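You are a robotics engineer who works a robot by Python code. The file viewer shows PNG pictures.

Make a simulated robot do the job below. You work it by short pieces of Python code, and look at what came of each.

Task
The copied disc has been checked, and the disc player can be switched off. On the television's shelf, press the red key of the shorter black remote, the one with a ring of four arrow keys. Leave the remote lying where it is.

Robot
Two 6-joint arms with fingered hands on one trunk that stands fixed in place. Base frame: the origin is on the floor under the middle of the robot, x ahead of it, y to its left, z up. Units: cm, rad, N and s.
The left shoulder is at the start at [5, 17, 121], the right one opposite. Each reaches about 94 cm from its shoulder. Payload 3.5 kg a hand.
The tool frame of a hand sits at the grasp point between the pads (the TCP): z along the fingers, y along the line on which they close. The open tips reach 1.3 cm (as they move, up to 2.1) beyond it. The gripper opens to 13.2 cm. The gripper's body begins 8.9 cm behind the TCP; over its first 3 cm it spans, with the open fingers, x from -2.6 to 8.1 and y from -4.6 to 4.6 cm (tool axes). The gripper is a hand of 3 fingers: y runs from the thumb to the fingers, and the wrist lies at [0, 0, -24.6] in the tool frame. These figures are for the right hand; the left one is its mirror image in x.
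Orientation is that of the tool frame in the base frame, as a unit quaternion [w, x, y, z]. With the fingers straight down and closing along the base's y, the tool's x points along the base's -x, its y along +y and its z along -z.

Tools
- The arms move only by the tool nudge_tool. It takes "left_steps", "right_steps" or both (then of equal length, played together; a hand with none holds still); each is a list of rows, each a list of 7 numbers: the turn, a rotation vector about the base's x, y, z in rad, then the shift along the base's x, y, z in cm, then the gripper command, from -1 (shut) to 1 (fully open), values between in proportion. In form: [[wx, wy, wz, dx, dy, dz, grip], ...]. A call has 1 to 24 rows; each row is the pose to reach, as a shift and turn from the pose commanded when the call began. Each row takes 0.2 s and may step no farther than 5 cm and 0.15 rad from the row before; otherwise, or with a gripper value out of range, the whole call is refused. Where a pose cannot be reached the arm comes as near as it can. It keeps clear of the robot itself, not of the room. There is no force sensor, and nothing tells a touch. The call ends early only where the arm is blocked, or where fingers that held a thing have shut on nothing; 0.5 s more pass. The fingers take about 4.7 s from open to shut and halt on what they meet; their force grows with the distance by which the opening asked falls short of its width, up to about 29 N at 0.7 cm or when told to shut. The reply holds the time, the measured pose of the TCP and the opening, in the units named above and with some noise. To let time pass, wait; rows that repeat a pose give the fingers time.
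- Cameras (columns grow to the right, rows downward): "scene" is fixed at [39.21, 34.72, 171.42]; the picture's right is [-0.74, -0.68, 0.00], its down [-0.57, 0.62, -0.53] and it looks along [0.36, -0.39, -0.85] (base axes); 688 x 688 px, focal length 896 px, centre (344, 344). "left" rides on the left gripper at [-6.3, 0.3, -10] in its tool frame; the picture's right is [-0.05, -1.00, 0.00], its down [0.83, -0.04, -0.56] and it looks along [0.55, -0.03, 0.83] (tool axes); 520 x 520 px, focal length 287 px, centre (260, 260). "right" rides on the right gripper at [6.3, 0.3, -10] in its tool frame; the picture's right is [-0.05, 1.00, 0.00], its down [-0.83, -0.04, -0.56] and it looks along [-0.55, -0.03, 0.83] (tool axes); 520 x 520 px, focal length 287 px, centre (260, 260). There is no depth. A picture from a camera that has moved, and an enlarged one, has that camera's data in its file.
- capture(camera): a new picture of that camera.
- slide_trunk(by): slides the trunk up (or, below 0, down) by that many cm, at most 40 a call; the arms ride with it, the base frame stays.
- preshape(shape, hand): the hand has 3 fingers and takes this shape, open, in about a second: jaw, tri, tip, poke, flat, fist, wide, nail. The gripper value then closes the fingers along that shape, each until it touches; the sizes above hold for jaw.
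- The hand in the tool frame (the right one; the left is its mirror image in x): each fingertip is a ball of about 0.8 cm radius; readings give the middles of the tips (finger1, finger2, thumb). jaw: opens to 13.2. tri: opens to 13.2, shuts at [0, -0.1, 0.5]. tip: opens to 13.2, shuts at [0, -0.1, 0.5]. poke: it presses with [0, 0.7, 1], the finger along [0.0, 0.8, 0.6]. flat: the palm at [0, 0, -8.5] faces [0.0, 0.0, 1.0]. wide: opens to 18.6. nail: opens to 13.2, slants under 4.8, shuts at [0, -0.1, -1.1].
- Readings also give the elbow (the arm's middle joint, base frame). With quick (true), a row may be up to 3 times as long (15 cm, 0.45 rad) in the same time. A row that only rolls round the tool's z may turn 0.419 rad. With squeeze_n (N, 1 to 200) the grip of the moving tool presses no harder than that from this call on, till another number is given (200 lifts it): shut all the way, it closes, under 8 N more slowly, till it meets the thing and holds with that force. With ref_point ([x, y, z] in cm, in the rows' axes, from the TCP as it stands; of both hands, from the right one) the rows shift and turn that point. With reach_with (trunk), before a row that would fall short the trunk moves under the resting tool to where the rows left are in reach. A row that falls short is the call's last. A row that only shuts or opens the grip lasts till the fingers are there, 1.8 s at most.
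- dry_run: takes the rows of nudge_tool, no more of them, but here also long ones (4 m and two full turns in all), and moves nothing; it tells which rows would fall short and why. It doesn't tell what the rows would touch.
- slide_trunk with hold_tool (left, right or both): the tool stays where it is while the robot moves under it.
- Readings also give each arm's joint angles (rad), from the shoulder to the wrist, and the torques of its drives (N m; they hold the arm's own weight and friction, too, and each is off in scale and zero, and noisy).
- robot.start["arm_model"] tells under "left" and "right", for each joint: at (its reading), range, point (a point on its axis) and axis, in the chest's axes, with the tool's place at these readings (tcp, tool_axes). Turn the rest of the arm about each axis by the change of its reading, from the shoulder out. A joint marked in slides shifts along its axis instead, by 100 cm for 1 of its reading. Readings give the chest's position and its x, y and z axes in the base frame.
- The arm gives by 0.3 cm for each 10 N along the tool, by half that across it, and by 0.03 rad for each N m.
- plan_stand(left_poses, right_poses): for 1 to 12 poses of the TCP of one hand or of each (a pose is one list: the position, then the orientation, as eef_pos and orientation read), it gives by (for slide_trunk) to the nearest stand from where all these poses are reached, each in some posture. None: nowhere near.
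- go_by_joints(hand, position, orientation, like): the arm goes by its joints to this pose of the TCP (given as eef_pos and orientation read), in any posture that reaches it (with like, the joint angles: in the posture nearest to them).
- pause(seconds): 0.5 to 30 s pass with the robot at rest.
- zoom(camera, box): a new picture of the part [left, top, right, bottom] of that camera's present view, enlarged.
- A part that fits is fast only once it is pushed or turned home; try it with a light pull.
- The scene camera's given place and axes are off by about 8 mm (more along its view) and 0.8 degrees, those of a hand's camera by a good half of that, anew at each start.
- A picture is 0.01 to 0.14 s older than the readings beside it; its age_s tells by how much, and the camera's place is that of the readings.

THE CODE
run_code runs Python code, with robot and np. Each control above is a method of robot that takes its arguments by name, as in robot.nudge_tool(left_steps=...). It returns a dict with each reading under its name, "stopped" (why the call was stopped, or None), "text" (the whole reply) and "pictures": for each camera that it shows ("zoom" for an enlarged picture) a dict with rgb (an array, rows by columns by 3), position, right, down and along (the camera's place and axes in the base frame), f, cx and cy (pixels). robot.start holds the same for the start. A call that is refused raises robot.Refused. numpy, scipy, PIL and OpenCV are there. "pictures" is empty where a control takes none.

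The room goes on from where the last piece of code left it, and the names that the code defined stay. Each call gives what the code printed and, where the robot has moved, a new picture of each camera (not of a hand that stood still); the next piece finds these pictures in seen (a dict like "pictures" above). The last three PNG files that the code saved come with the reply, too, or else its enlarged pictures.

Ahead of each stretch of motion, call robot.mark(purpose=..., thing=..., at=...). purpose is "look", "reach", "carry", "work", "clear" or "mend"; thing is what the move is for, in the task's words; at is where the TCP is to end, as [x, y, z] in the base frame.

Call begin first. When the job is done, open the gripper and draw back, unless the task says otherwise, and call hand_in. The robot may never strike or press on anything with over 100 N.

Request:
begin()

```text
The code runs in /workdir/runs/start0.
time_s: 0.0
left_eef_pos: [53.52, 28.65, 116.49]
left_orientation: [0.0, 0.0, 1.0, 0.0]
left_grip_width: 13.17
left_shape: jaw
left_fingertips: [[-1.17, 7.4, 0.52], [1.28, 7.44, 0.58], [0.03, -7.53, 0.43]]
left_joint angles: [0.237, 1.955, 0.0, 0.117, 0.0, -1.955, 1.333]
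left_joint torques: [0.74, 11.18, -0.38, 9.87, 0.01, -0.12, -0.05]
left_elbow: [44.57, 26.7, 137.26]
right_eef_pos: [62.72, -18.21, 122.95]
right_orientation: [0.0, 0.0, 1.0, 0.0]
right_grip_width: 13.18
right_shape: jaw
right_fingertips: [[1.26, 7.37, 0.52], [-1.21, 7.32, 0.51], [-0.02, -7.58, 0.42]]
right_joint angles: [0.021, 2.004, 0.0, 0.216, 0.0, -2.004, -1.592]
right_joint torques: [0.19, 14.33, -0.23, 10.19, -0.01, -0.03, 0.08]
right_elbow: [53.51, -17.68, 143.62]
trunk travel left (down, up): [-69.5, 1.5]
chest position: [0.09, 0.01, 121.02]
chest axes: [[1.0, 0.0, -0.0002], [0.0, 1.0, -0.0001], [0.0002, 0.0001, 1.0]]
at 0 s; pictures: scene, right, left
```

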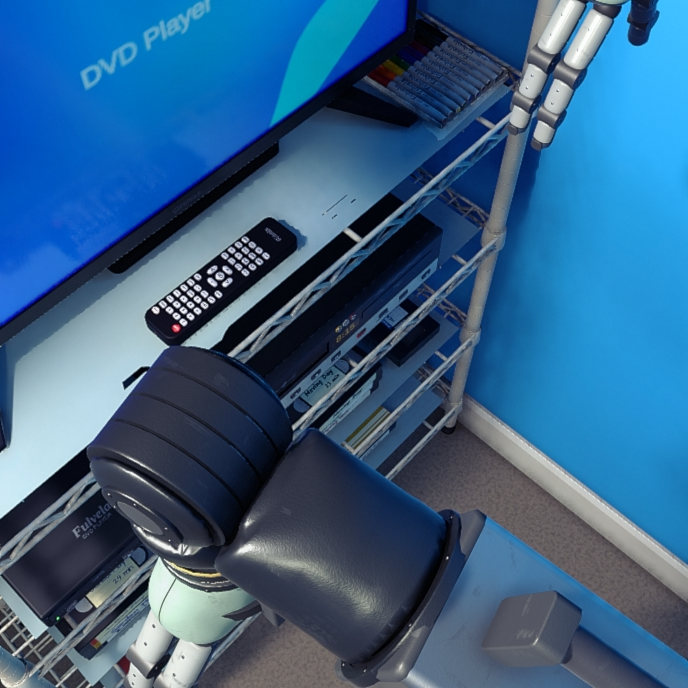

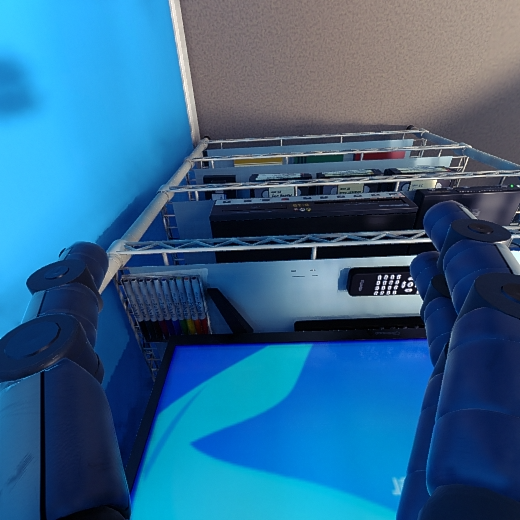

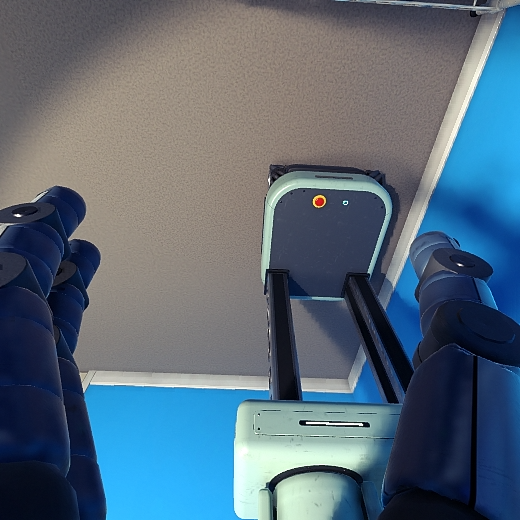

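```python
import numpy as np
from PIL import Image
print(robot.start.keys())
for k,v in robot.start['pictures'].items():
    print(k,{a:b for a,b in v.items() if a!='rgb'})
print(robot.start['arm_model'])
z=robot.zoom(camera='scene',box=[125,195,315,385])
z2=robot.zoom(camera='right',box=[330,220,450,340])
z3=robot.zoom(camera='scene',box=[0,300,260,560])
```

```text
dict_keys(['stopped', 'text', 'time_s', 'left_eef_pos', 'left_orientation', 'left_grip_width', 'left_shape', 'left_fingertips', 'left_joint angles', 'left_joint torques', 'left_elbow', 'right_eef_pos', 'right_orientation', 'right_grip_width', 'right_shape', 'right_fingertips', 'right_joint angles', 'right_joint torques', 'right_elbow', 'trunk travel left (down, up)', 'chest position', 'chest axes', 'pictures', 'arm_model'])
scene {'position': array([ 39.21,  34.72, 171.42]), 'right': array([-0.7362, -0.6767,  0.    ]), 'down': array([-0.5739,  0.6244, -0.5299]), 'along': array([ 0.3586, -0.3901, -0.8481]), 'f': 895.5, 'cx': 344.0, 'cy': 344.0, 'age_s': 0.12}
right {'position': array([ 56.61, -17.85, 132.94]), 'right': array([5.160e-02, 9.986e-01, 6.000e-04]), 'down': array([ 0.8301, -0.0432,  0.556 ]), 'along': array([ 0.5553, -0.0282, -0.8312]), 'f': 286.9, 'cx': 260.0, 'cy': 260.0, 'age_s': 0.033}
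left {'position': array([ 59.72,  29.05, 126.41]), 'right': array([ 5.260e-02, -9.987e-01, -2.000e-04]), 'down': array([-0.8308, -0.0439,  0.5549]), 'along': array([-0.554, -0.029, -0.832]), 'f': 286.9, 'cx': 260.0, 'cy': 260.0, 'age_s': 0.043}
{'left': {'at': [0.23754, 1.95512, 0.00017, 0.11764, -0.00017, -1.95494, 1.33308], 'range': [[-1.8675, 1.8675], [0.66323, 2.40855], [0.0, 0.0], [0.0, 0.27925], [-2.86234, 2.86234], [-2.00713, 2.00713], [-3.00197, 3.00197]], 'point': [[4.98, 16.99, -12.93], [4.98, 16.98, 0.07], [32.01, 23.53, 11.33], [44.4, 26.53, 16.49], [44.4, 26.53, 16.49], [53.41, 28.71, 20.24], [53.41, 28.71, 13.74]], 'axis': [[-0.0002, -0.0001, 1.0], [0.2353, -0.9719, -0.0001], [0.0, 0.0, 0.0], [0.901, 0.2181, 0.3751], [-0.901, -0.2181, -0.3751], [0.2353, -0.9719, -0.0002], [-0.0003, -0.0003, 1.0]], 'slides': [False, False, False, True, False, False, False], 'tcp': [53.42, 28.72, -4.4], 'tool_axes': [[-1.0, 0.0002, -0.0003], [0.0002, 1.0, 0.0003], [0.0003, 0.0003, -1.0]]}, 'right': {'at': [0.02147, 2.00381, 0.0, 0.21555, 0.00035, -2.00346, -1.59209], 'range': [[-1.8675, 1.8675], [0.66323, 2.40855], [0.0, 0.0], [0.0, 0.27925], [-2.86234, 2.86234], [-2.00713, 2.00713], [-3.00197, 3.00197]], 'point': [[4.98, -17.01, -12.93], [4.98, -17.02, 0.07], [32.2, -17.6, 12.66], [53.57, -18.07, 22.55], [53.57, -18.07, 22.55], [62.65, -18.26, 26.75], [62.65, -18.26, 20.25]], 'axis': [[0.0002, 0.0001, -1.0], [-0.0215, -0.9998, -0.0001], [0.0, 0.0, 0.0], [0.9074, -0.0196, 0.4197], [0.9074, -0.0196, 0.4197], [-0.0214, -0.9998, -0.0004], [0.0006, 0.0004, -1.0]], 'slides': [False, False, False, True, False, False, False], 'tcp': [62.66, -18.25, 2.11], 'tool_axes': [[-1.0, 0.0001, -0.0006], [0.0001, 1.0, 0.0004], [0.0006, 0.0004, -1.0]]}}
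at 0 s; pictures: 002_zoom.png, 003_zoom.png, 004_zoom.png
```

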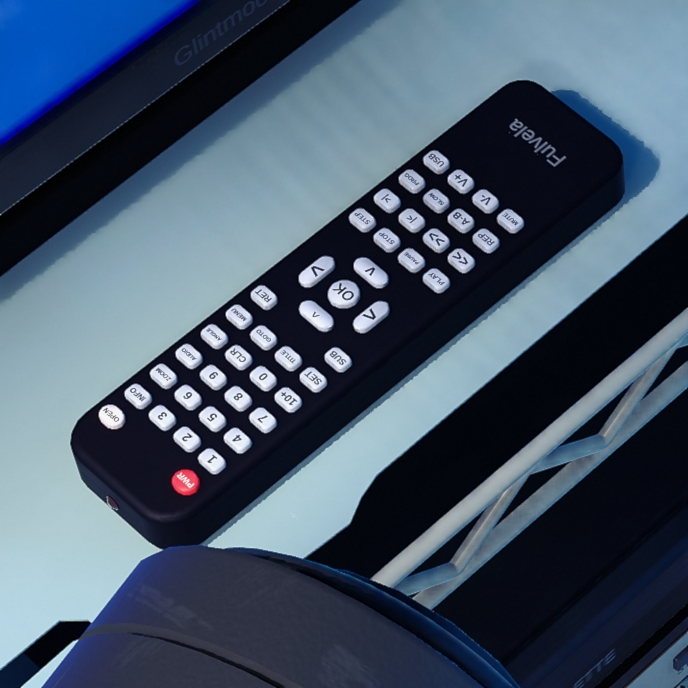

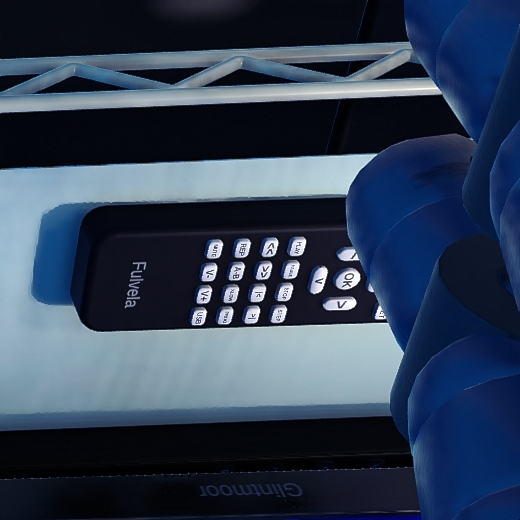

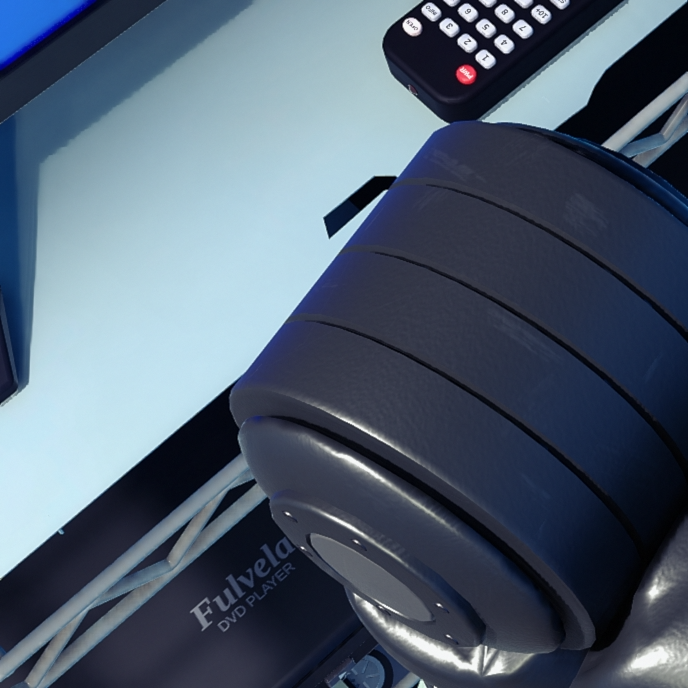

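```python
def ray(p,u,v):
    d=np.array(p['along'])+np.array(p['right'])*(u-p['cx'])/p['f']+np.array(p['down'])*(v-p['cy'])/p['f']
    return np.array(p['position'],float),d/np.linalg.norm(d)
def tri(rs):
    A=np.zeros((3,3));b=np.zeros(3)
    for o,d in rs:
        M=np.eye(3)-np.outer(d,d);A+=M;b+=M@o
    x=np.linalg.solve(A,b)
    return x,[float(np.linalg.norm(np.cross(x-o,d))) for o,d in rs]
def proj(p,X):
    d=np.array(X)-p['position']
    return np.array([p['cx']+p['f']*(d@p['right'])/(d@p['along']),p['cy']+p['f']*(d@p['down'])/(d@p['along'])])
def onz(p,u,v,z):
    o,d=ray(p,u,v);return o+d*(z-o[2])/d[2]
S1=z['pictures']['zoom'];R1=z2['pictures']['zoom']
for P in (S1,R1): print({a:b for a,b in P.items() if a!='rgb'})
pairs={'MUTE':((510,220),(214,249)),'USB':((435,161),(199,316)),'PLAY':((436,279),(297,246)),'STEP':((362,219),(279,314)),'OK':((343,293),(347,278))}
for k,(a,b) in pairs.items():
    print(k,tri([ray(S1,*a),ray(R1,*b)]))
a=robot.zoom(camera='scene',box=[0,470,218,688])
a=robot.zoom(camera='right',box=[340,130,520,310])
a=robot.zoom(camera='scene',box=[270,0,570,300])
```

```text
{'position': array([ 39.21,  34.72, 171.42]), 'right': array([-0.7362, -0.6767,  0.    ]), 'down': array([-0.5739,  0.6244, -0.5299]), 'along': array([ 0.3586, -0.3901, -0.8481]), 'f': 3242.7, 'cx': 793.0, 'cy': 539.5, 'age_s': 0.12}
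{'position': array([ 56.61, -17.85, 132.94]), 'right': array([5.160e-02, 9.986e-01, 6.000e-04]), 'down': array([ 0.8301, -0.0432,  0.556 ]), 'along': array([ 0.5553, -0.0282, -0.8312]), 'f': 1243.3, 'cx': -303.3, 'cy': 173.3, 'age_s': 0.033}
MUTE (array([83.34691633, -1.30268383, 98.59244803]), [0.2345306110017061, 0.23453061100170178])
USB (array([86.36310477, -1.31654487, 98.64312367]), [0.20286894745779166, 0.20286894745778355])
PLAY (array([83.40143739,  1.54918446, 98.5637948 ]), [0.22322507968993588, 0.2232250796899285])
STEP (array([86.3997774 ,  1.52547804, 98.64185869]), [0.21767362608064603, 0.21767362608063673])
OK (array([84.96040741,  3.63023219, 98.53589485]), [0.20875530537485165, 0.20875530537483702])
at 0 s; pictures: 005_zoom.png, 006_zoom.png, 007_zoom.png
```

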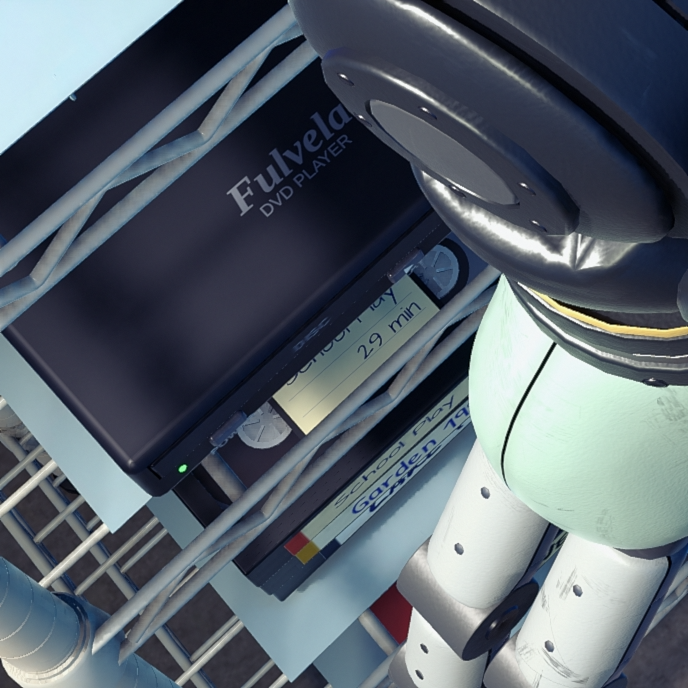

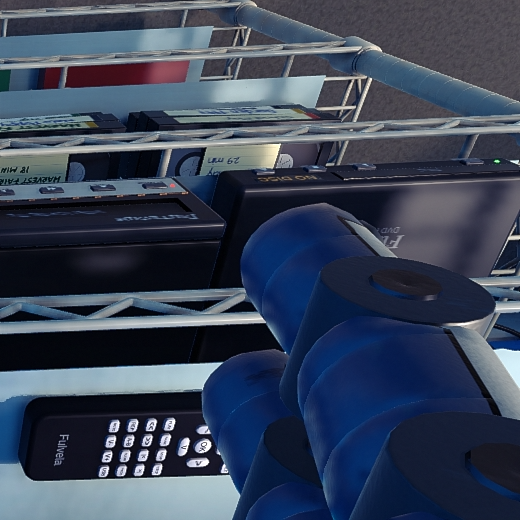

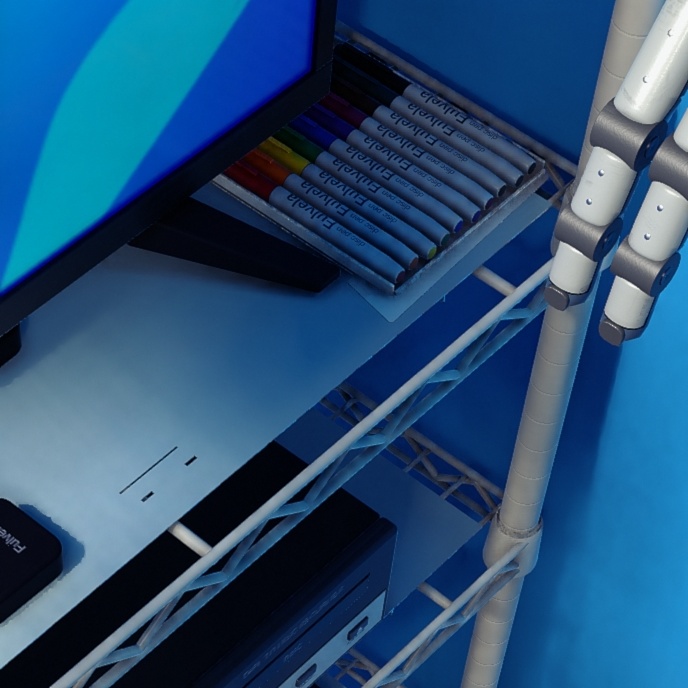

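```python
for k,px in {'PWR':(185,482),'1':(212,461),'2':(186,438),'OPEN':(111,416),'4':(237,440)}.items():
    print(k,onz(S1,*px,98.55))
S0=robot.start['pictures']['scene'];R0=robot.start['pictures']['right']
a=robot.zoom(camera='scene',box=[80,110,310,340]);S2=a['pictures']['zoom']
a=robot.zoom(camera='right',box=[100,230,280,410]);R2=a['pictures']['zoom']
a=robot.zoom(camera='right',box=[270,230,450,410]);R3=a['pictures']['zoom']
print('TV corner',tri([ray(S0,406,32),ray(R0,176,346)]))
```

```text
PWR [83.24394076 10.88839284 98.55      ]
1 [83.21431632  9.94615093 98.55      ]
2 [84.28724596  9.92154449 98.55      ]
OPEN [86.32437432 10.81857079 98.55      ]
4 [83.22422406  9.03269661 98.55      ]
TV corner (array([ 91.37414885, -32.5103261 , 103.46158845]), [0.16259223785734406, 0.16259223785734678])
at 0 s; pictures: 008_zoom.png, 009_zoom.png, 010_zoom.png
```

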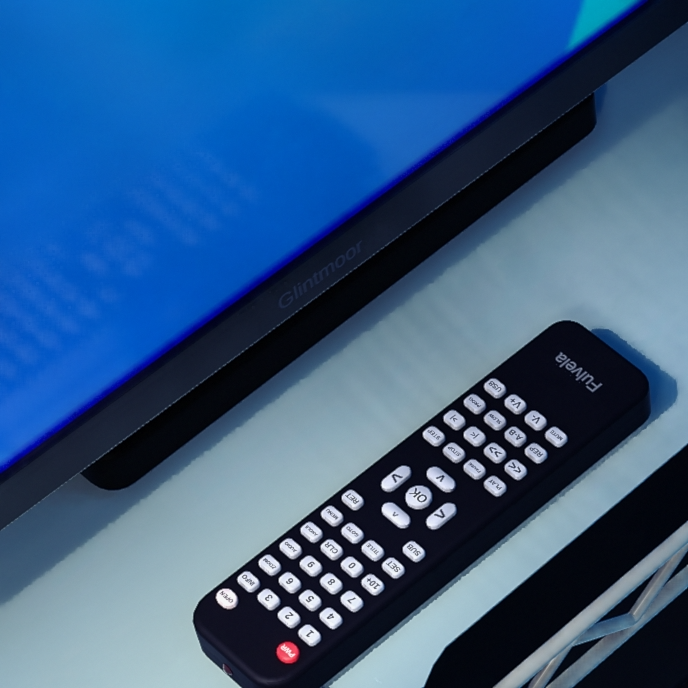

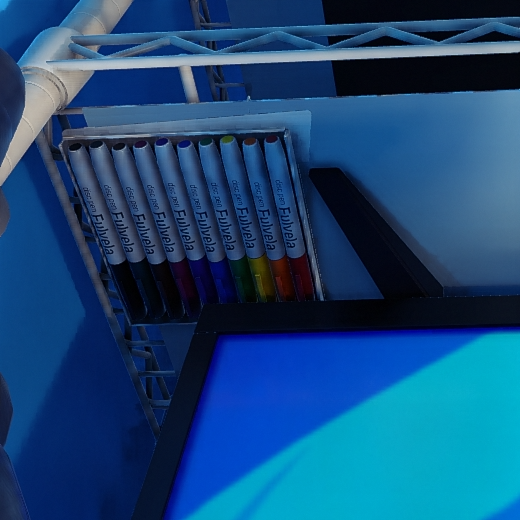

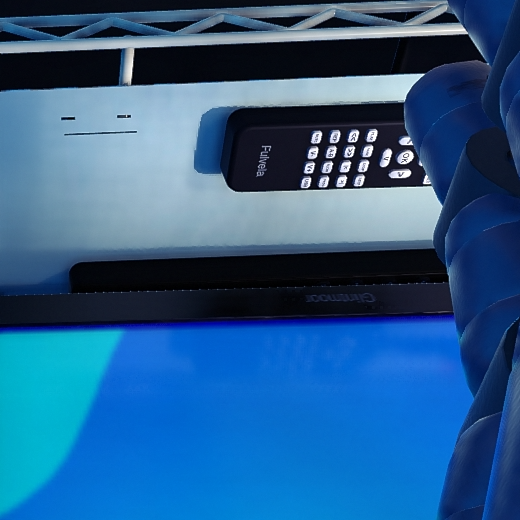

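```python
from scipy.spatial.transform import Rotation as Rot
from scipy.optimize import least_squares
AM=robot.start['arm_model']
def fk(q,side='right',chest=np.array([0.09,0.01,121.02])):
    m=AM[side];T=np.eye(4)
    for i in range(7):
        ax=np.array(m['axis'][i],float);n=np.linalg.norm(ax)
        if n<1e-6: continue
        ax/=n;d=q[i]-m['at'][i];M=np.eye(4)
        if m['slides'][i]: M[:3,3]=ax*d*100
        else:
            R=Rot.from_rotvec(ax*d).as_matrix();p=np.array(m['point'][i]);M[:3,:3]=R;M[:3,3]=p-R@p
        T=T@M
    return T[:3,:3]@np.array(m['tcp'])+T[:3,3]+chest, T[:3,:3]@np.array(m['tool_axes']).T
def ik(p,R,q0,side='right'):
    def f(q):
        a,B=fk(q,side);return np.r_[(a-p)/20,Rot.from_matrix(B@R.T).as_rotvec(),q[2]]
    return least_squares(f,q0).x
def q2R(q): return Rot.from_quat([q[1],q[2],q[3],q[0]]).as_matrix()
def R2q(R):
    q=Rot.from_matrix(R).as_quat();return [q[3],q[0],q[1],q[2]]
def ori(head,tilt):
    h=np.array([np.cos(head),np.sin(head),0]);Z=np.array([0,0,1.])
    zt=np.sin(tilt)*h-np.cos(tilt)*Z;yt=-np.cos(tilt)*h-np.sin(tilt)*Z
    return np.c_[np.cross(yt,zt),yt,zt]
np.set_printoptions(precision=3,suppress=True)
K=np.array([83.24,10.89,98.55])
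for hd in (-10,0,5,10,20):
  for t in (35,40,45):
    R=ori(np.radians(hd),np.radians(t));p=K+[0,0,0.8]-R@[0,0.06,0.52]
    print(hd,t,ik(p,R,[-0.3,1.5,0,0.24,0,-0.9,-2.8]),p-24.6*R[:,2])
# rail and post
print('rail/cross wire',tri([ray(S0,361,240),ray(R0,314,246)]))
print('post collar',tri([ray(S0,522,118),ray(R0,118,251)]))
```

```text
-10 35 [-0.443  1.555  0.     0.289 -0.388 -1.07  -2.42 ] [ 69.099  13.383 119.962]
-10 40 [-0.458  1.536  0.     0.275 -0.47  -0.995 -2.36 ] [ 67.384  13.686 118.632]
-10 45 [-0.472  1.513  0.     0.263 -0.564 -0.922 -2.287] [ 65.789  13.967 117.155]
0 35 [-0.412  1.555 -0.     0.276 -0.276 -1.002 -2.646] [ 68.881  10.89  119.962]
0 40 [-0.423  1.535 -0.     0.261 -0.34  -0.911 -2.596] [ 67.139  10.89  118.632]
0 45 [-0.433  1.512 -0.     0.247 -0.417 -0.82  -2.532] [ 65.52   10.89  117.155]
5 35 [-0.395  1.555  0.     0.272 -0.211 -0.977 -2.767] [ 68.936   9.639 119.962]
5 40 [-0.403  1.535  0.     0.256 -0.262 -0.879 -2.726] [ 67.2     9.487 118.632]
5 45 [-0.411  1.512 -0.     0.241 -0.325 -0.78  -2.673] [ 65.587   9.346 117.155]
10 35 [-0.378  1.555  0.     0.269 -0.142 -0.959 -2.892] [ 69.099   8.397 119.962]
10 40 [-0.383  1.535 -0.     0.252 -0.177 -0.855 -2.864] [ 67.384   8.094 118.632]
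10 45 [-0.388  1.511 -0.     0.237 -0.222 -0.75  -2.826] [ 65.789   7.813 117.155]
20 35 [-0.342  1.555 -0.     0.266  0.005 -0.944 -3.151] [ 69.747   5.979 119.962]
20 40 [-0.341  1.534 -0.     0.249  0.007 -0.837 -3.152] [ 68.11    5.383 118.632]
20 45 [-0.341  1.511 -0.     0.234  0.008 -0.726 -3.154] [ 66.589   4.829 117.155]
rail/cross wire (array([ 78.853, -10.902,  96.101]), [0.23234930464058037, 0.23234930464055137])
post collar (array([ 80.746, -43.393,  90.414]), [0.9716262298937517, 0.9716262298937514])
at 0 s; pictures: none, as the robot has not moved
```

```python
robot.mark(purpose="reach",thing="red key of the shorter black remote",at=[82.0,10.9,104.0])
r=robot.preshape(shape='poke',hand='right')
print(r['text'])
```

```text
time_s: 1.6
left_eef_pos: [53.55, 28.67, 116.51]
left_orientation: [0.0, 0.0, 1.0, 0.0]
left_grip_width: 13.17
left_shape: jaw
left_fingertips: [[-1.17, 7.4, 0.52], [1.28, 7.44, 0.58], [0.03, -7.53, 0.43]]
left_joint angles: [0.237, 1.955, 0.0, 0.119, 0.0, -1.955, 1.333]
left_joint torques: [0.95, 11.02, -0.34, 9.26, 0.02, -0.14, -0.05]
left_elbow: [44.66, 26.97, 137.65]
right_eef_pos: [62.74, -18.19, 122.97]
right_orientation: [0.0, 0.0, 1.0, 0.0]
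right_grip_width: 0.0
right_shape: poke
right_fingertips: [[1.19, 1.51, -1.75], [-1.16, 1.52, -1.78], [0.02, 2.5, -1.48]]
right_joint angles: [0.021, 2.004, 0.0, 0.216, 0.0, -2.004, -1.592]
right_joint torques: [0.08, 14.37, -0.18, 10.17, 0.04, -0.04, 0.11]
right_elbow: [53.51, -17.68, 143.62]
trunk travel left (down, up): [-69.5, 1.5]
chest position: [0.09, 0.01, 121.02]
chest axes: [[1.0, 0.0, -0.0002], [0.0, 1.0, -0.0001], [0.0002, 0.0001, 1.0]]
at 2 s; pictures: scene, right
```

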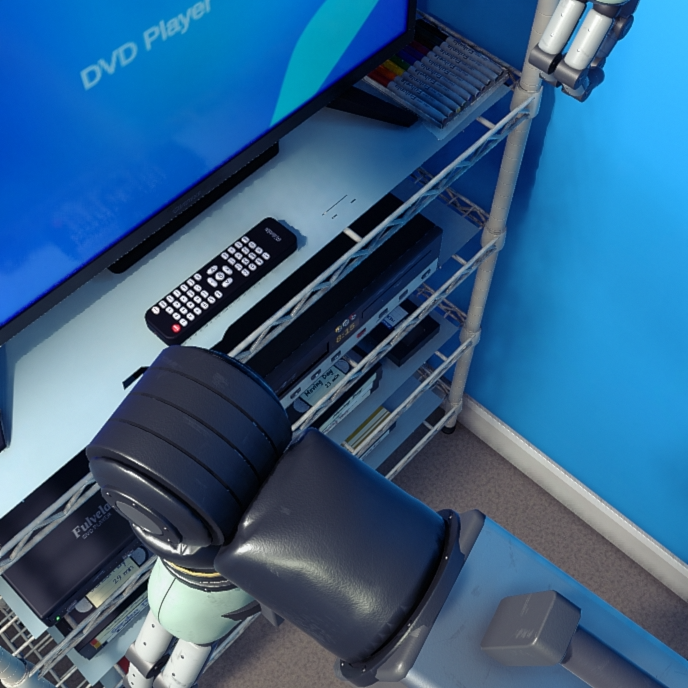

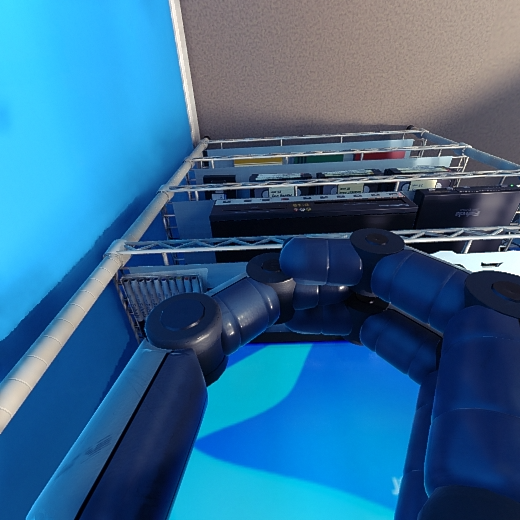

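```python
a=robot.zoom(camera='scene',box=[500,0,660,160]);print(a['text'])
a=robot.zoom(camera='right',box=[200,170,460,430]);print(a.keys())
P=seen['right'];R=q2R(r['right_orientation']);p=np.array(r['right_eef_pos'])
for t in r['right_fingertips']+[[0,0.7,1],[0,0,0]]:
    print(t,proj(P,p+R@np.array(t)),proj(a['pictures']['zoom'],p+R@np.array(t)),proj(seen['scene'],p+R@np.array(t)))
```

```text
4.30 times; it has an f, cx and cy of its own
dict_keys(['stopped', 'text', '2.00 times; it has an f, cx and cy of its own', 'pictures'])
[1.19, 1.51, -1.75] [302.319 243.331] [204.639 146.661] [586.647  77.094]
[-1.16, 1.52, -1.78] [300.797 297.454] [201.594 254.907] [561.054  62.502]
[0.02, 2.5, -1.48] [327.839 266.187] [255.678 192.374] [565.524  79.308]
[0, 0.7, 1] [275.105 235.689] [150.211 131.378] [571.949  92.095]
[0, 0, 0] [259.025 248.375] [118.051 156.75 ] [579.862  77.69 ]
at 2 s; pictures: 013_zoom.png, 014_zoom.png
```

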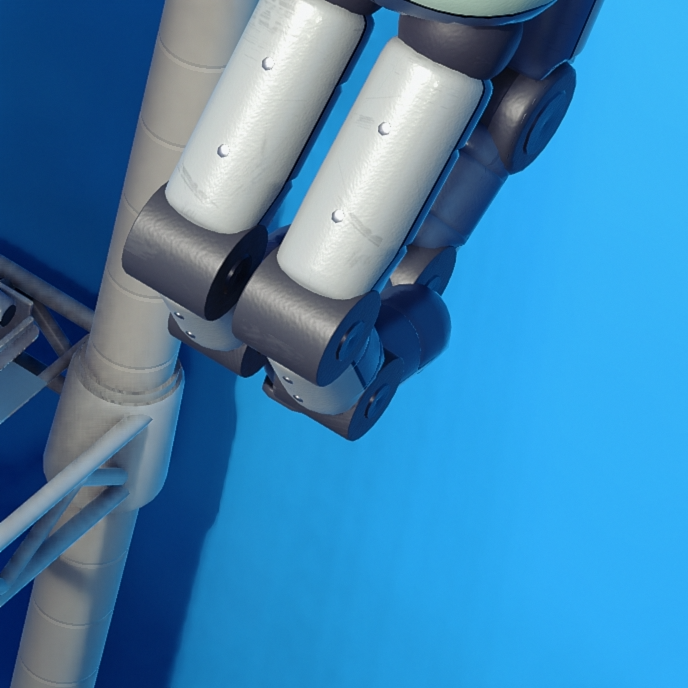

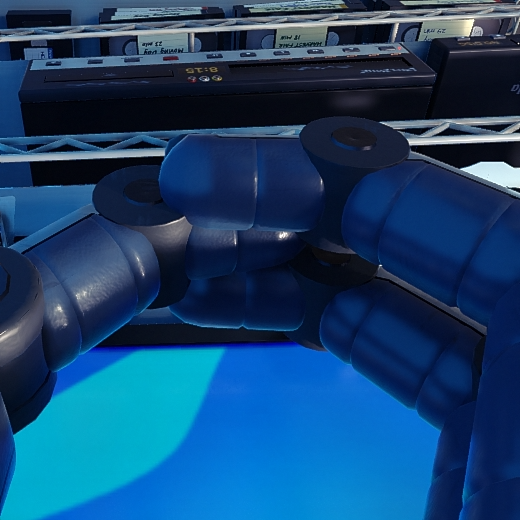

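```python
def prof(n,ramp=0.3):
    t=(np.arange(n)+0.5)/n;v=np.minimum(1,np.minimum(t,1-t)/ramp);v=np.sin(v*np.pi/2)
    return np.cumsum(v)/v.sum()
def rows(p0,R0,p1,R1,n,g=1,ramp=0.3):
    w=Rot.from_matrix(R1@R0.T).as_rotvec()
    return [[*(w*s),*((np.array(p1)-p0)*s),g] for s in prof(n,ramp)]
pc=np.array([62.73,-18.2,122.96]);Rc=q2R([0,0,1,0])
Rh=ori(np.radians(5),np.radians(37));ph=np.array([81.5,10.7,105.0])
rw=rows(pc,Rc,ph,Rh,18)
print(np.linalg.norm(np.diff(np.array(rw)[:,:3],axis=0),axis=1).max())
q=np.array(r['right_joint angles'])
for w in rw:
    q=ik(pc+w[3:6],Rot.from_rotvec(w[:3]).as_matrix()@Rc,q);print(q)
print(robot.dry_run(right_steps=[list(map(float,x)) for x in rw])['text'])
```

```text
0.1241831300057343
[ 0.013  1.998 -0.     0.214 -0.005 -1.993 -1.603]
[-0.008  1.99   0.     0.214 -0.021 -1.968 -1.636]
[-0.04   1.975  0.     0.212 -0.044 -1.927 -1.687]
[-0.079  1.956  0.     0.211 -0.072 -1.874 -1.752]
[-0.121  1.933  0.     0.21  -0.102 -1.811 -1.826]
[-0.162  1.908 -0.     0.21  -0.13  -1.745 -1.902]
[-0.2    1.882 -0.     0.21  -0.155 -1.676 -1.978]
[-0.234  1.855 -0.     0.211 -0.178 -1.606 -2.055]
[-0.266  1.827 -0.     0.212 -0.198 -1.534 -2.132]
[-0.295  1.798  0.     0.215 -0.214 -1.461 -2.212]
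[-0.32   1.769 -0.     0.218 -0.227 -1.387 -2.294]
[-0.343  1.74  -0.     0.222 -0.236 -1.313 -2.378]
[-0.362  1.711 -0.     0.228 -0.241 -1.238 -2.466]
[-0.378  1.683  0.     0.234 -0.241 -1.166 -2.555]
[-0.39   1.659  0.     0.241 -0.237 -1.103 -2.638]
[-0.399  1.64   0.     0.246 -0.231 -1.055 -2.705]
[-0.403  1.628 -0.     0.25  -0.225 -1.025 -2.75 ]
[-0.405  1.624 -0.     0.252 -0.223 -1.014 -2.766]
every row is in reach
right fingertips at the last pose, as now bent (base frame): [[79.3, 9.3, 105.6], [79.1, 11.7, 105.6], [78.6, 10.4, 104.8]]
at 2 s; pictures: scene
```

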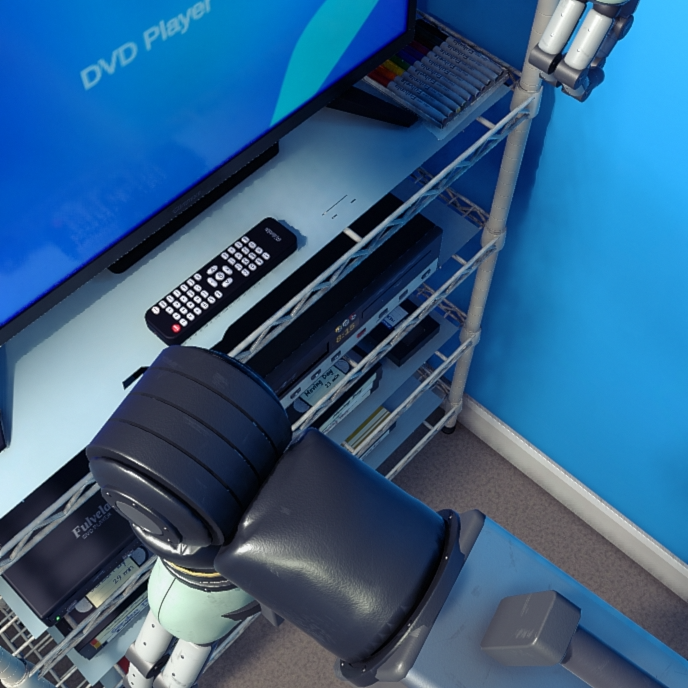

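```python
def go(p1,R1,n,g=1,ramp=0.3,**kw):
    global pc,Rc,r
    rw=rows(pc,Rc,p1,R1,n,g,ramp)
    r=robot.nudge_tool(right_steps=[list(map(float,x)) for x in rw],**kw)
    pc=np.array(p1,float);Rc=R1
    print(r['stopped'],{k:r[k] for k in r if k.startswith('right') or k in('time_s','chest position')})
    return r
ph=np.array([82.5,10.8,105.0])
robot.mark(purpose="reach",thing="red key of the shorter black remote",at=ph.tolist())
go(ph,Rh,17);
```

```text
None {'time_s': 6.2, 'right_eef_pos': [82.48, 10.7, 105.1], 'right_orientation': [-0.233, 0.7, -0.641, 0.213], 'right_grip_width': 0.0, 'right_shape': 'poke', 'right_fingertips': [[1.2, 1.93, -2.24], [-1.17, 1.89, -2.19], [0.06, 2.79, -2.15]], 'right_joint angles': [-0.398, 1.628, 0.0, 0.262, -0.215, -1.019, -2.777], 'right_joint torques': [0.58, 17.66, -0.08, 1.43, -0.05, 0.61, 0.06], 'right_elbow': [58.66, 5.95, 124.61], "right joints allow a turn about the tool's z of": [5.76, -0.175], 'chest position': [0.1, 0.04, 121.02]}
at 6 s; pictures: scene, right
```

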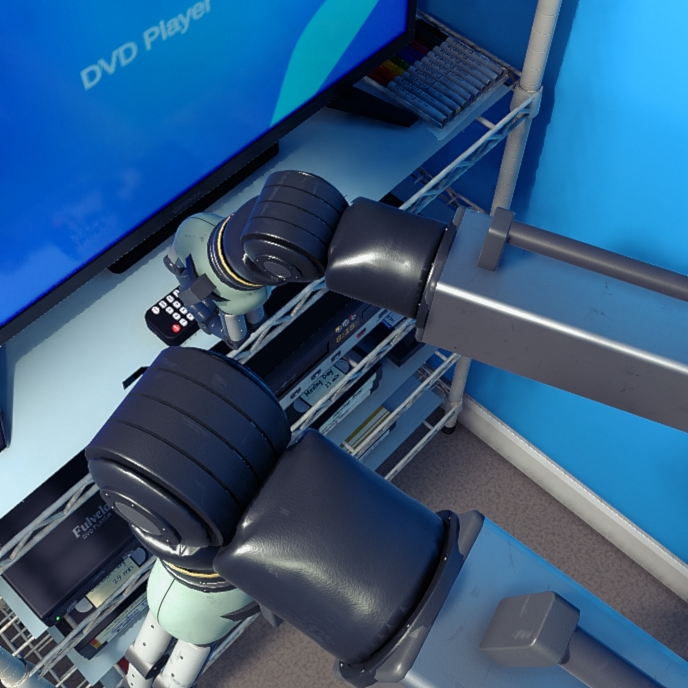

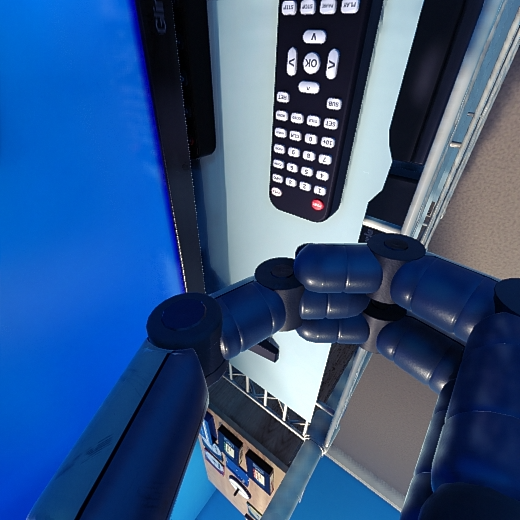

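```python
r1=r;H1=seen['right']
a=robot.zoom(camera='right',box=[235,75,385,225]);H1a=a['pictures']['zoom']
a=robot.zoom(camera='right',box=[245,0,385,140]);H1b=a['pictures']['zoom']
a=robot.zoom(camera='right',box=[245,200,435,390]);H1c=a['pictures']['zoom']
```

```text
at 6 s; pictures: 019_zoom.png, 020_zoom.png, 021_zoom.png
```

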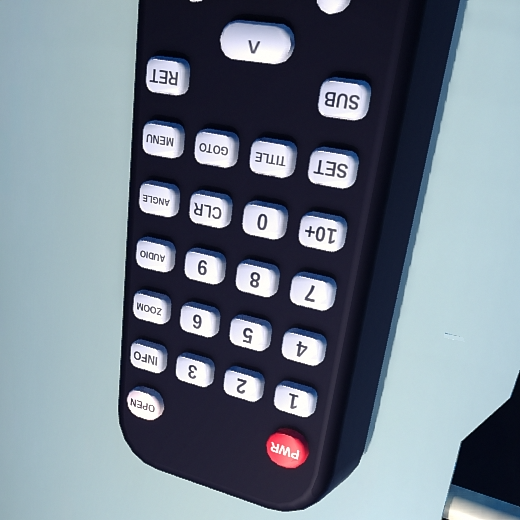

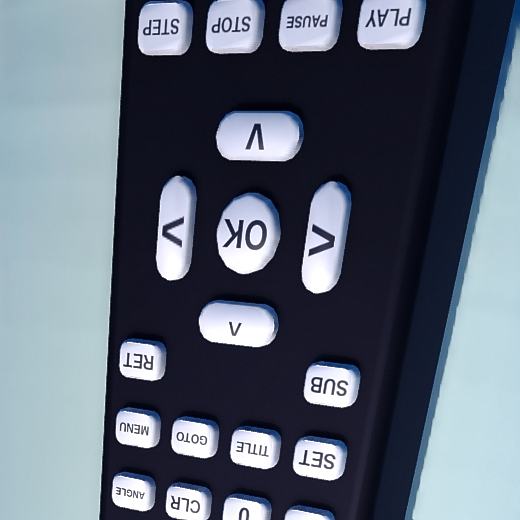

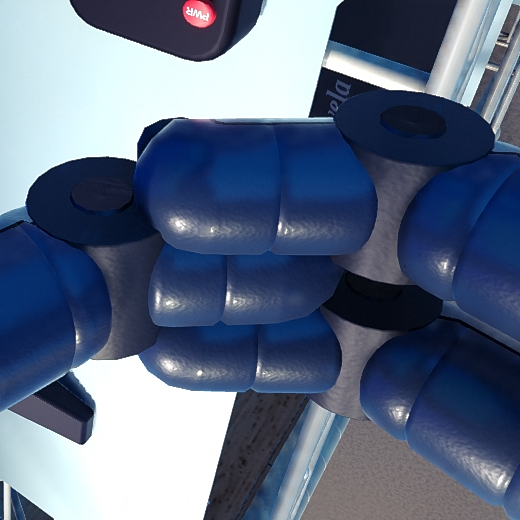

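```python
a=robot.zoom(camera='scene',box=[135,230,265,360]);S3=a['pictures']['zoom']
a=robot.zoom(camera='left',box=[0,170,130,300])
a=robot.zoom(camera='right',box=[180,330,370,520])
```

```text
at 6 s; pictures: 022_zoom.png, 023_zoom.png, 024_zoom.png
```

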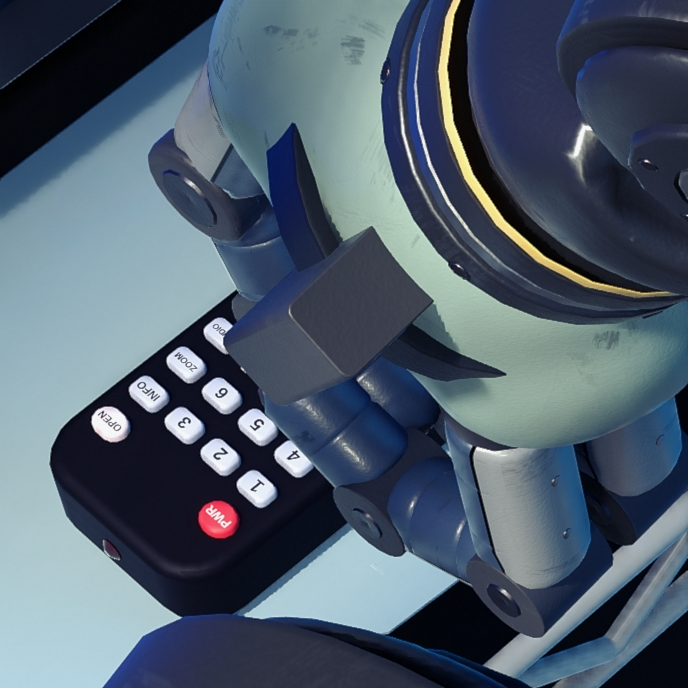

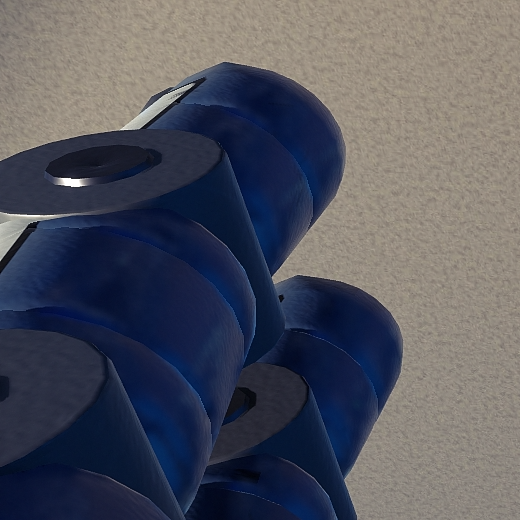

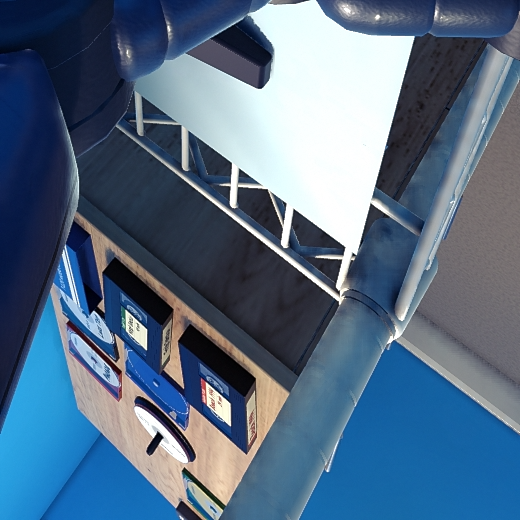

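```python
def plane(P,a,b):
    o,d1=ray(P,*a);_,d2=ray(P,*b);n=np.cross(d1,d2);n/=np.linalg.norm(n);return n,n@o
# lower edge of lit screen
n1,c1=plane(S2,(0,472),(645,0));n2,c2=plane(H1,(141,30),(184,280))
for y in (0,11,20):
    print(np.linalg.solve(np.array([n1,n2,[0,1,0]]),[c1,c2,y]))
for k,(a_,b_) in {'PWR':((185,482),(286,451)),'OPEN':((111,416),(143,406)),'SUB':((338,358),(342,101)),'RET':((263,296),(164,78))}.items():
    print(k,tri([ray(S1,*a_),ray(H1a,*b_)]))
for c in ([0,-4.6,2.2],[0,5,2.2]): print(pc+Rc@c)
```

```text
[ 94.147   0.    100.578]
[ 94.24   11.    100.625]
[ 94.316  20.    100.662]
PWR (array([83.03 , 11.023, 98.959]), [0.029030911389942113, 0.02903091138993758])
OPEN (array([85.893, 11.001, 99.062]), [0.08409218200595613, 0.08409218200594837])
SUB (array([82.551,  5.841, 99.797]), [0.09609782022475342, 0.09609782022477725])
RET (array([85.31 ,  5.855, 99.892]), [0.07907021466381835, 0.07907021466382054])
[ 87.479  11.236 106.011]
[ 79.841  10.567 100.234]
at 6 s; pictures: none, as the robot has not moved
```

```python
robot.mark(purpose="mend",thing="finger to press the red key",at=pc.tolist())
r=robot.preshape(shape='flat',hand='right');r2=r
print(r['stopped'],{k:r[k] for k in r if k.startswith('right')})
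```

```text
None {'right_eef_pos': [82.49, 10.69, 105.09], 'right_orientation': [-0.233, 0.7, -0.641, 0.213], 'right_grip_width': 12.62, 'right_shape': 'flat', 'right_fingertips': [[1.2, 0.88, 1.07], [-1.18, 0.94, 1.0], [0.02, 1.82, 0.2]], 'right_joint angles': [-0.398, 1.628, 0.0, 0.262, -0.215, -1.019, -2.777], 'right_joint torques': [0.17, 17.77, -0.17, 1.71, -0.16, 0.58, 0.06], 'right_elbow': [58.8, 5.47, 124.2]}
at 7 s; pictures: scene, right
```

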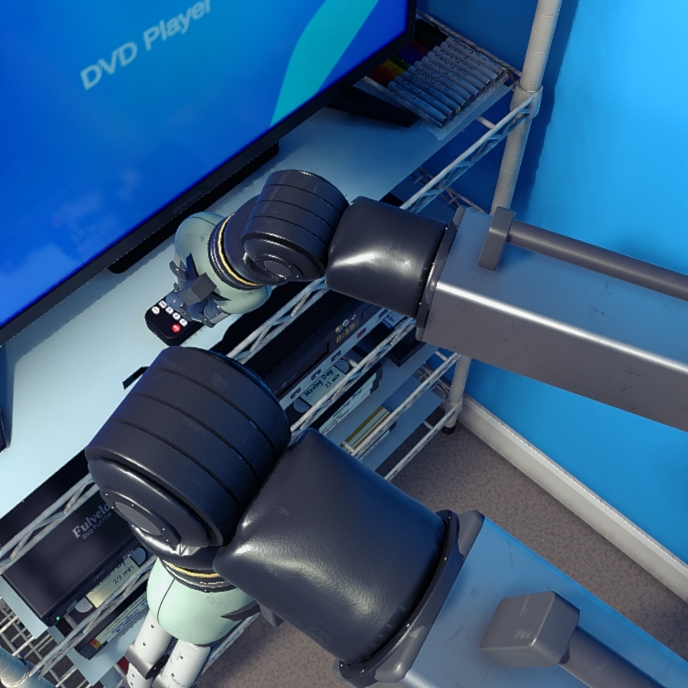

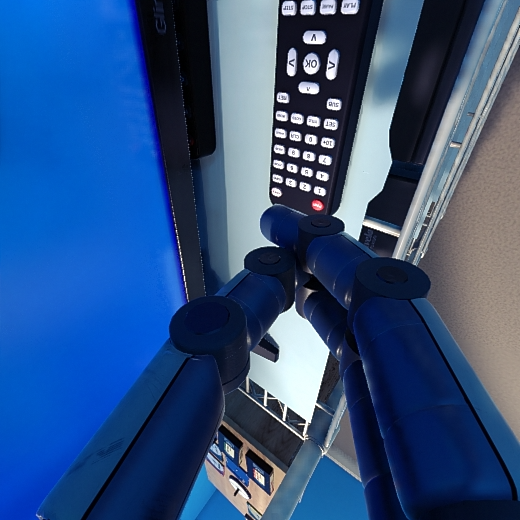

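```python
a=robot.zoom(camera='right',box=[230,180,390,340]);H2a=a['pictures']['zoom']
a=robot.zoom(camera='scene',box=[135,230,265,360]);S4=a['pictures']['zoom']
r=robot.pause(seconds=1.0)
print(r['time_s'],r['right_grip_width'],r['right_fingertips'])
```

```text
8.2 0.01 [[1.26, 1.14, 1.5], [-1.22, 1.16, 1.52], [-0.02, 1.8, 0.1]]
at 8 s; pictures: scene, right, 027_zoom.png, 028_zoom.png
```

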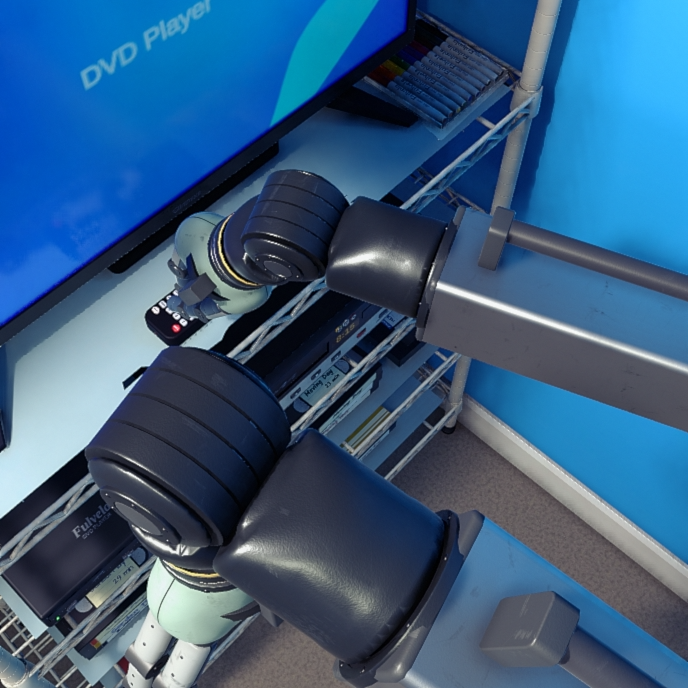

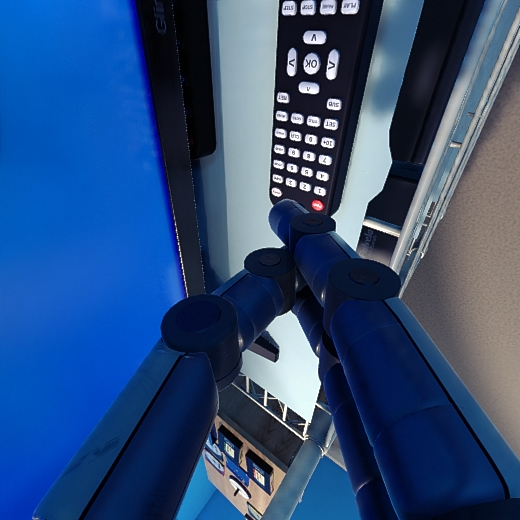

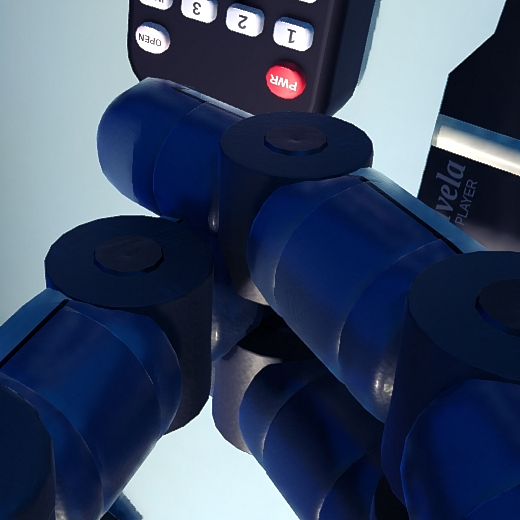

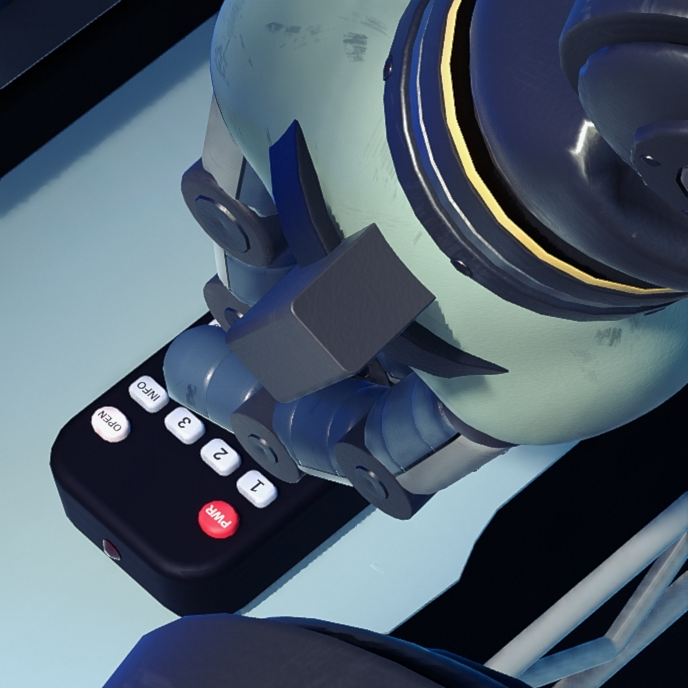

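```python
r=robot.pause(seconds=1.5);r3=r
print(r['time_s'],r['right_grip_width'],r['right_fingertips'],r['right_eef_pos'],r['right_orientation'])
a=robot.zoom(camera='right',box=[230,180,390,340]);H3a=a['pictures']['zoom']
a=robot.zoom(camera='scene',box=[135,230,265,360]);S5=a['pictures']['zoom']
```

```text
9.7 12.62 [[1.23, 1.09, 1.29], [-1.18, 1.09, 1.31], [-0.01, 1.88, 0.01]] [82.49, 10.69, 105.1] [-0.233, 0.7, -0.641, 0.213]
at 10 s; pictures: scene, right, 032_zoom.png, 033_zoom.png
```

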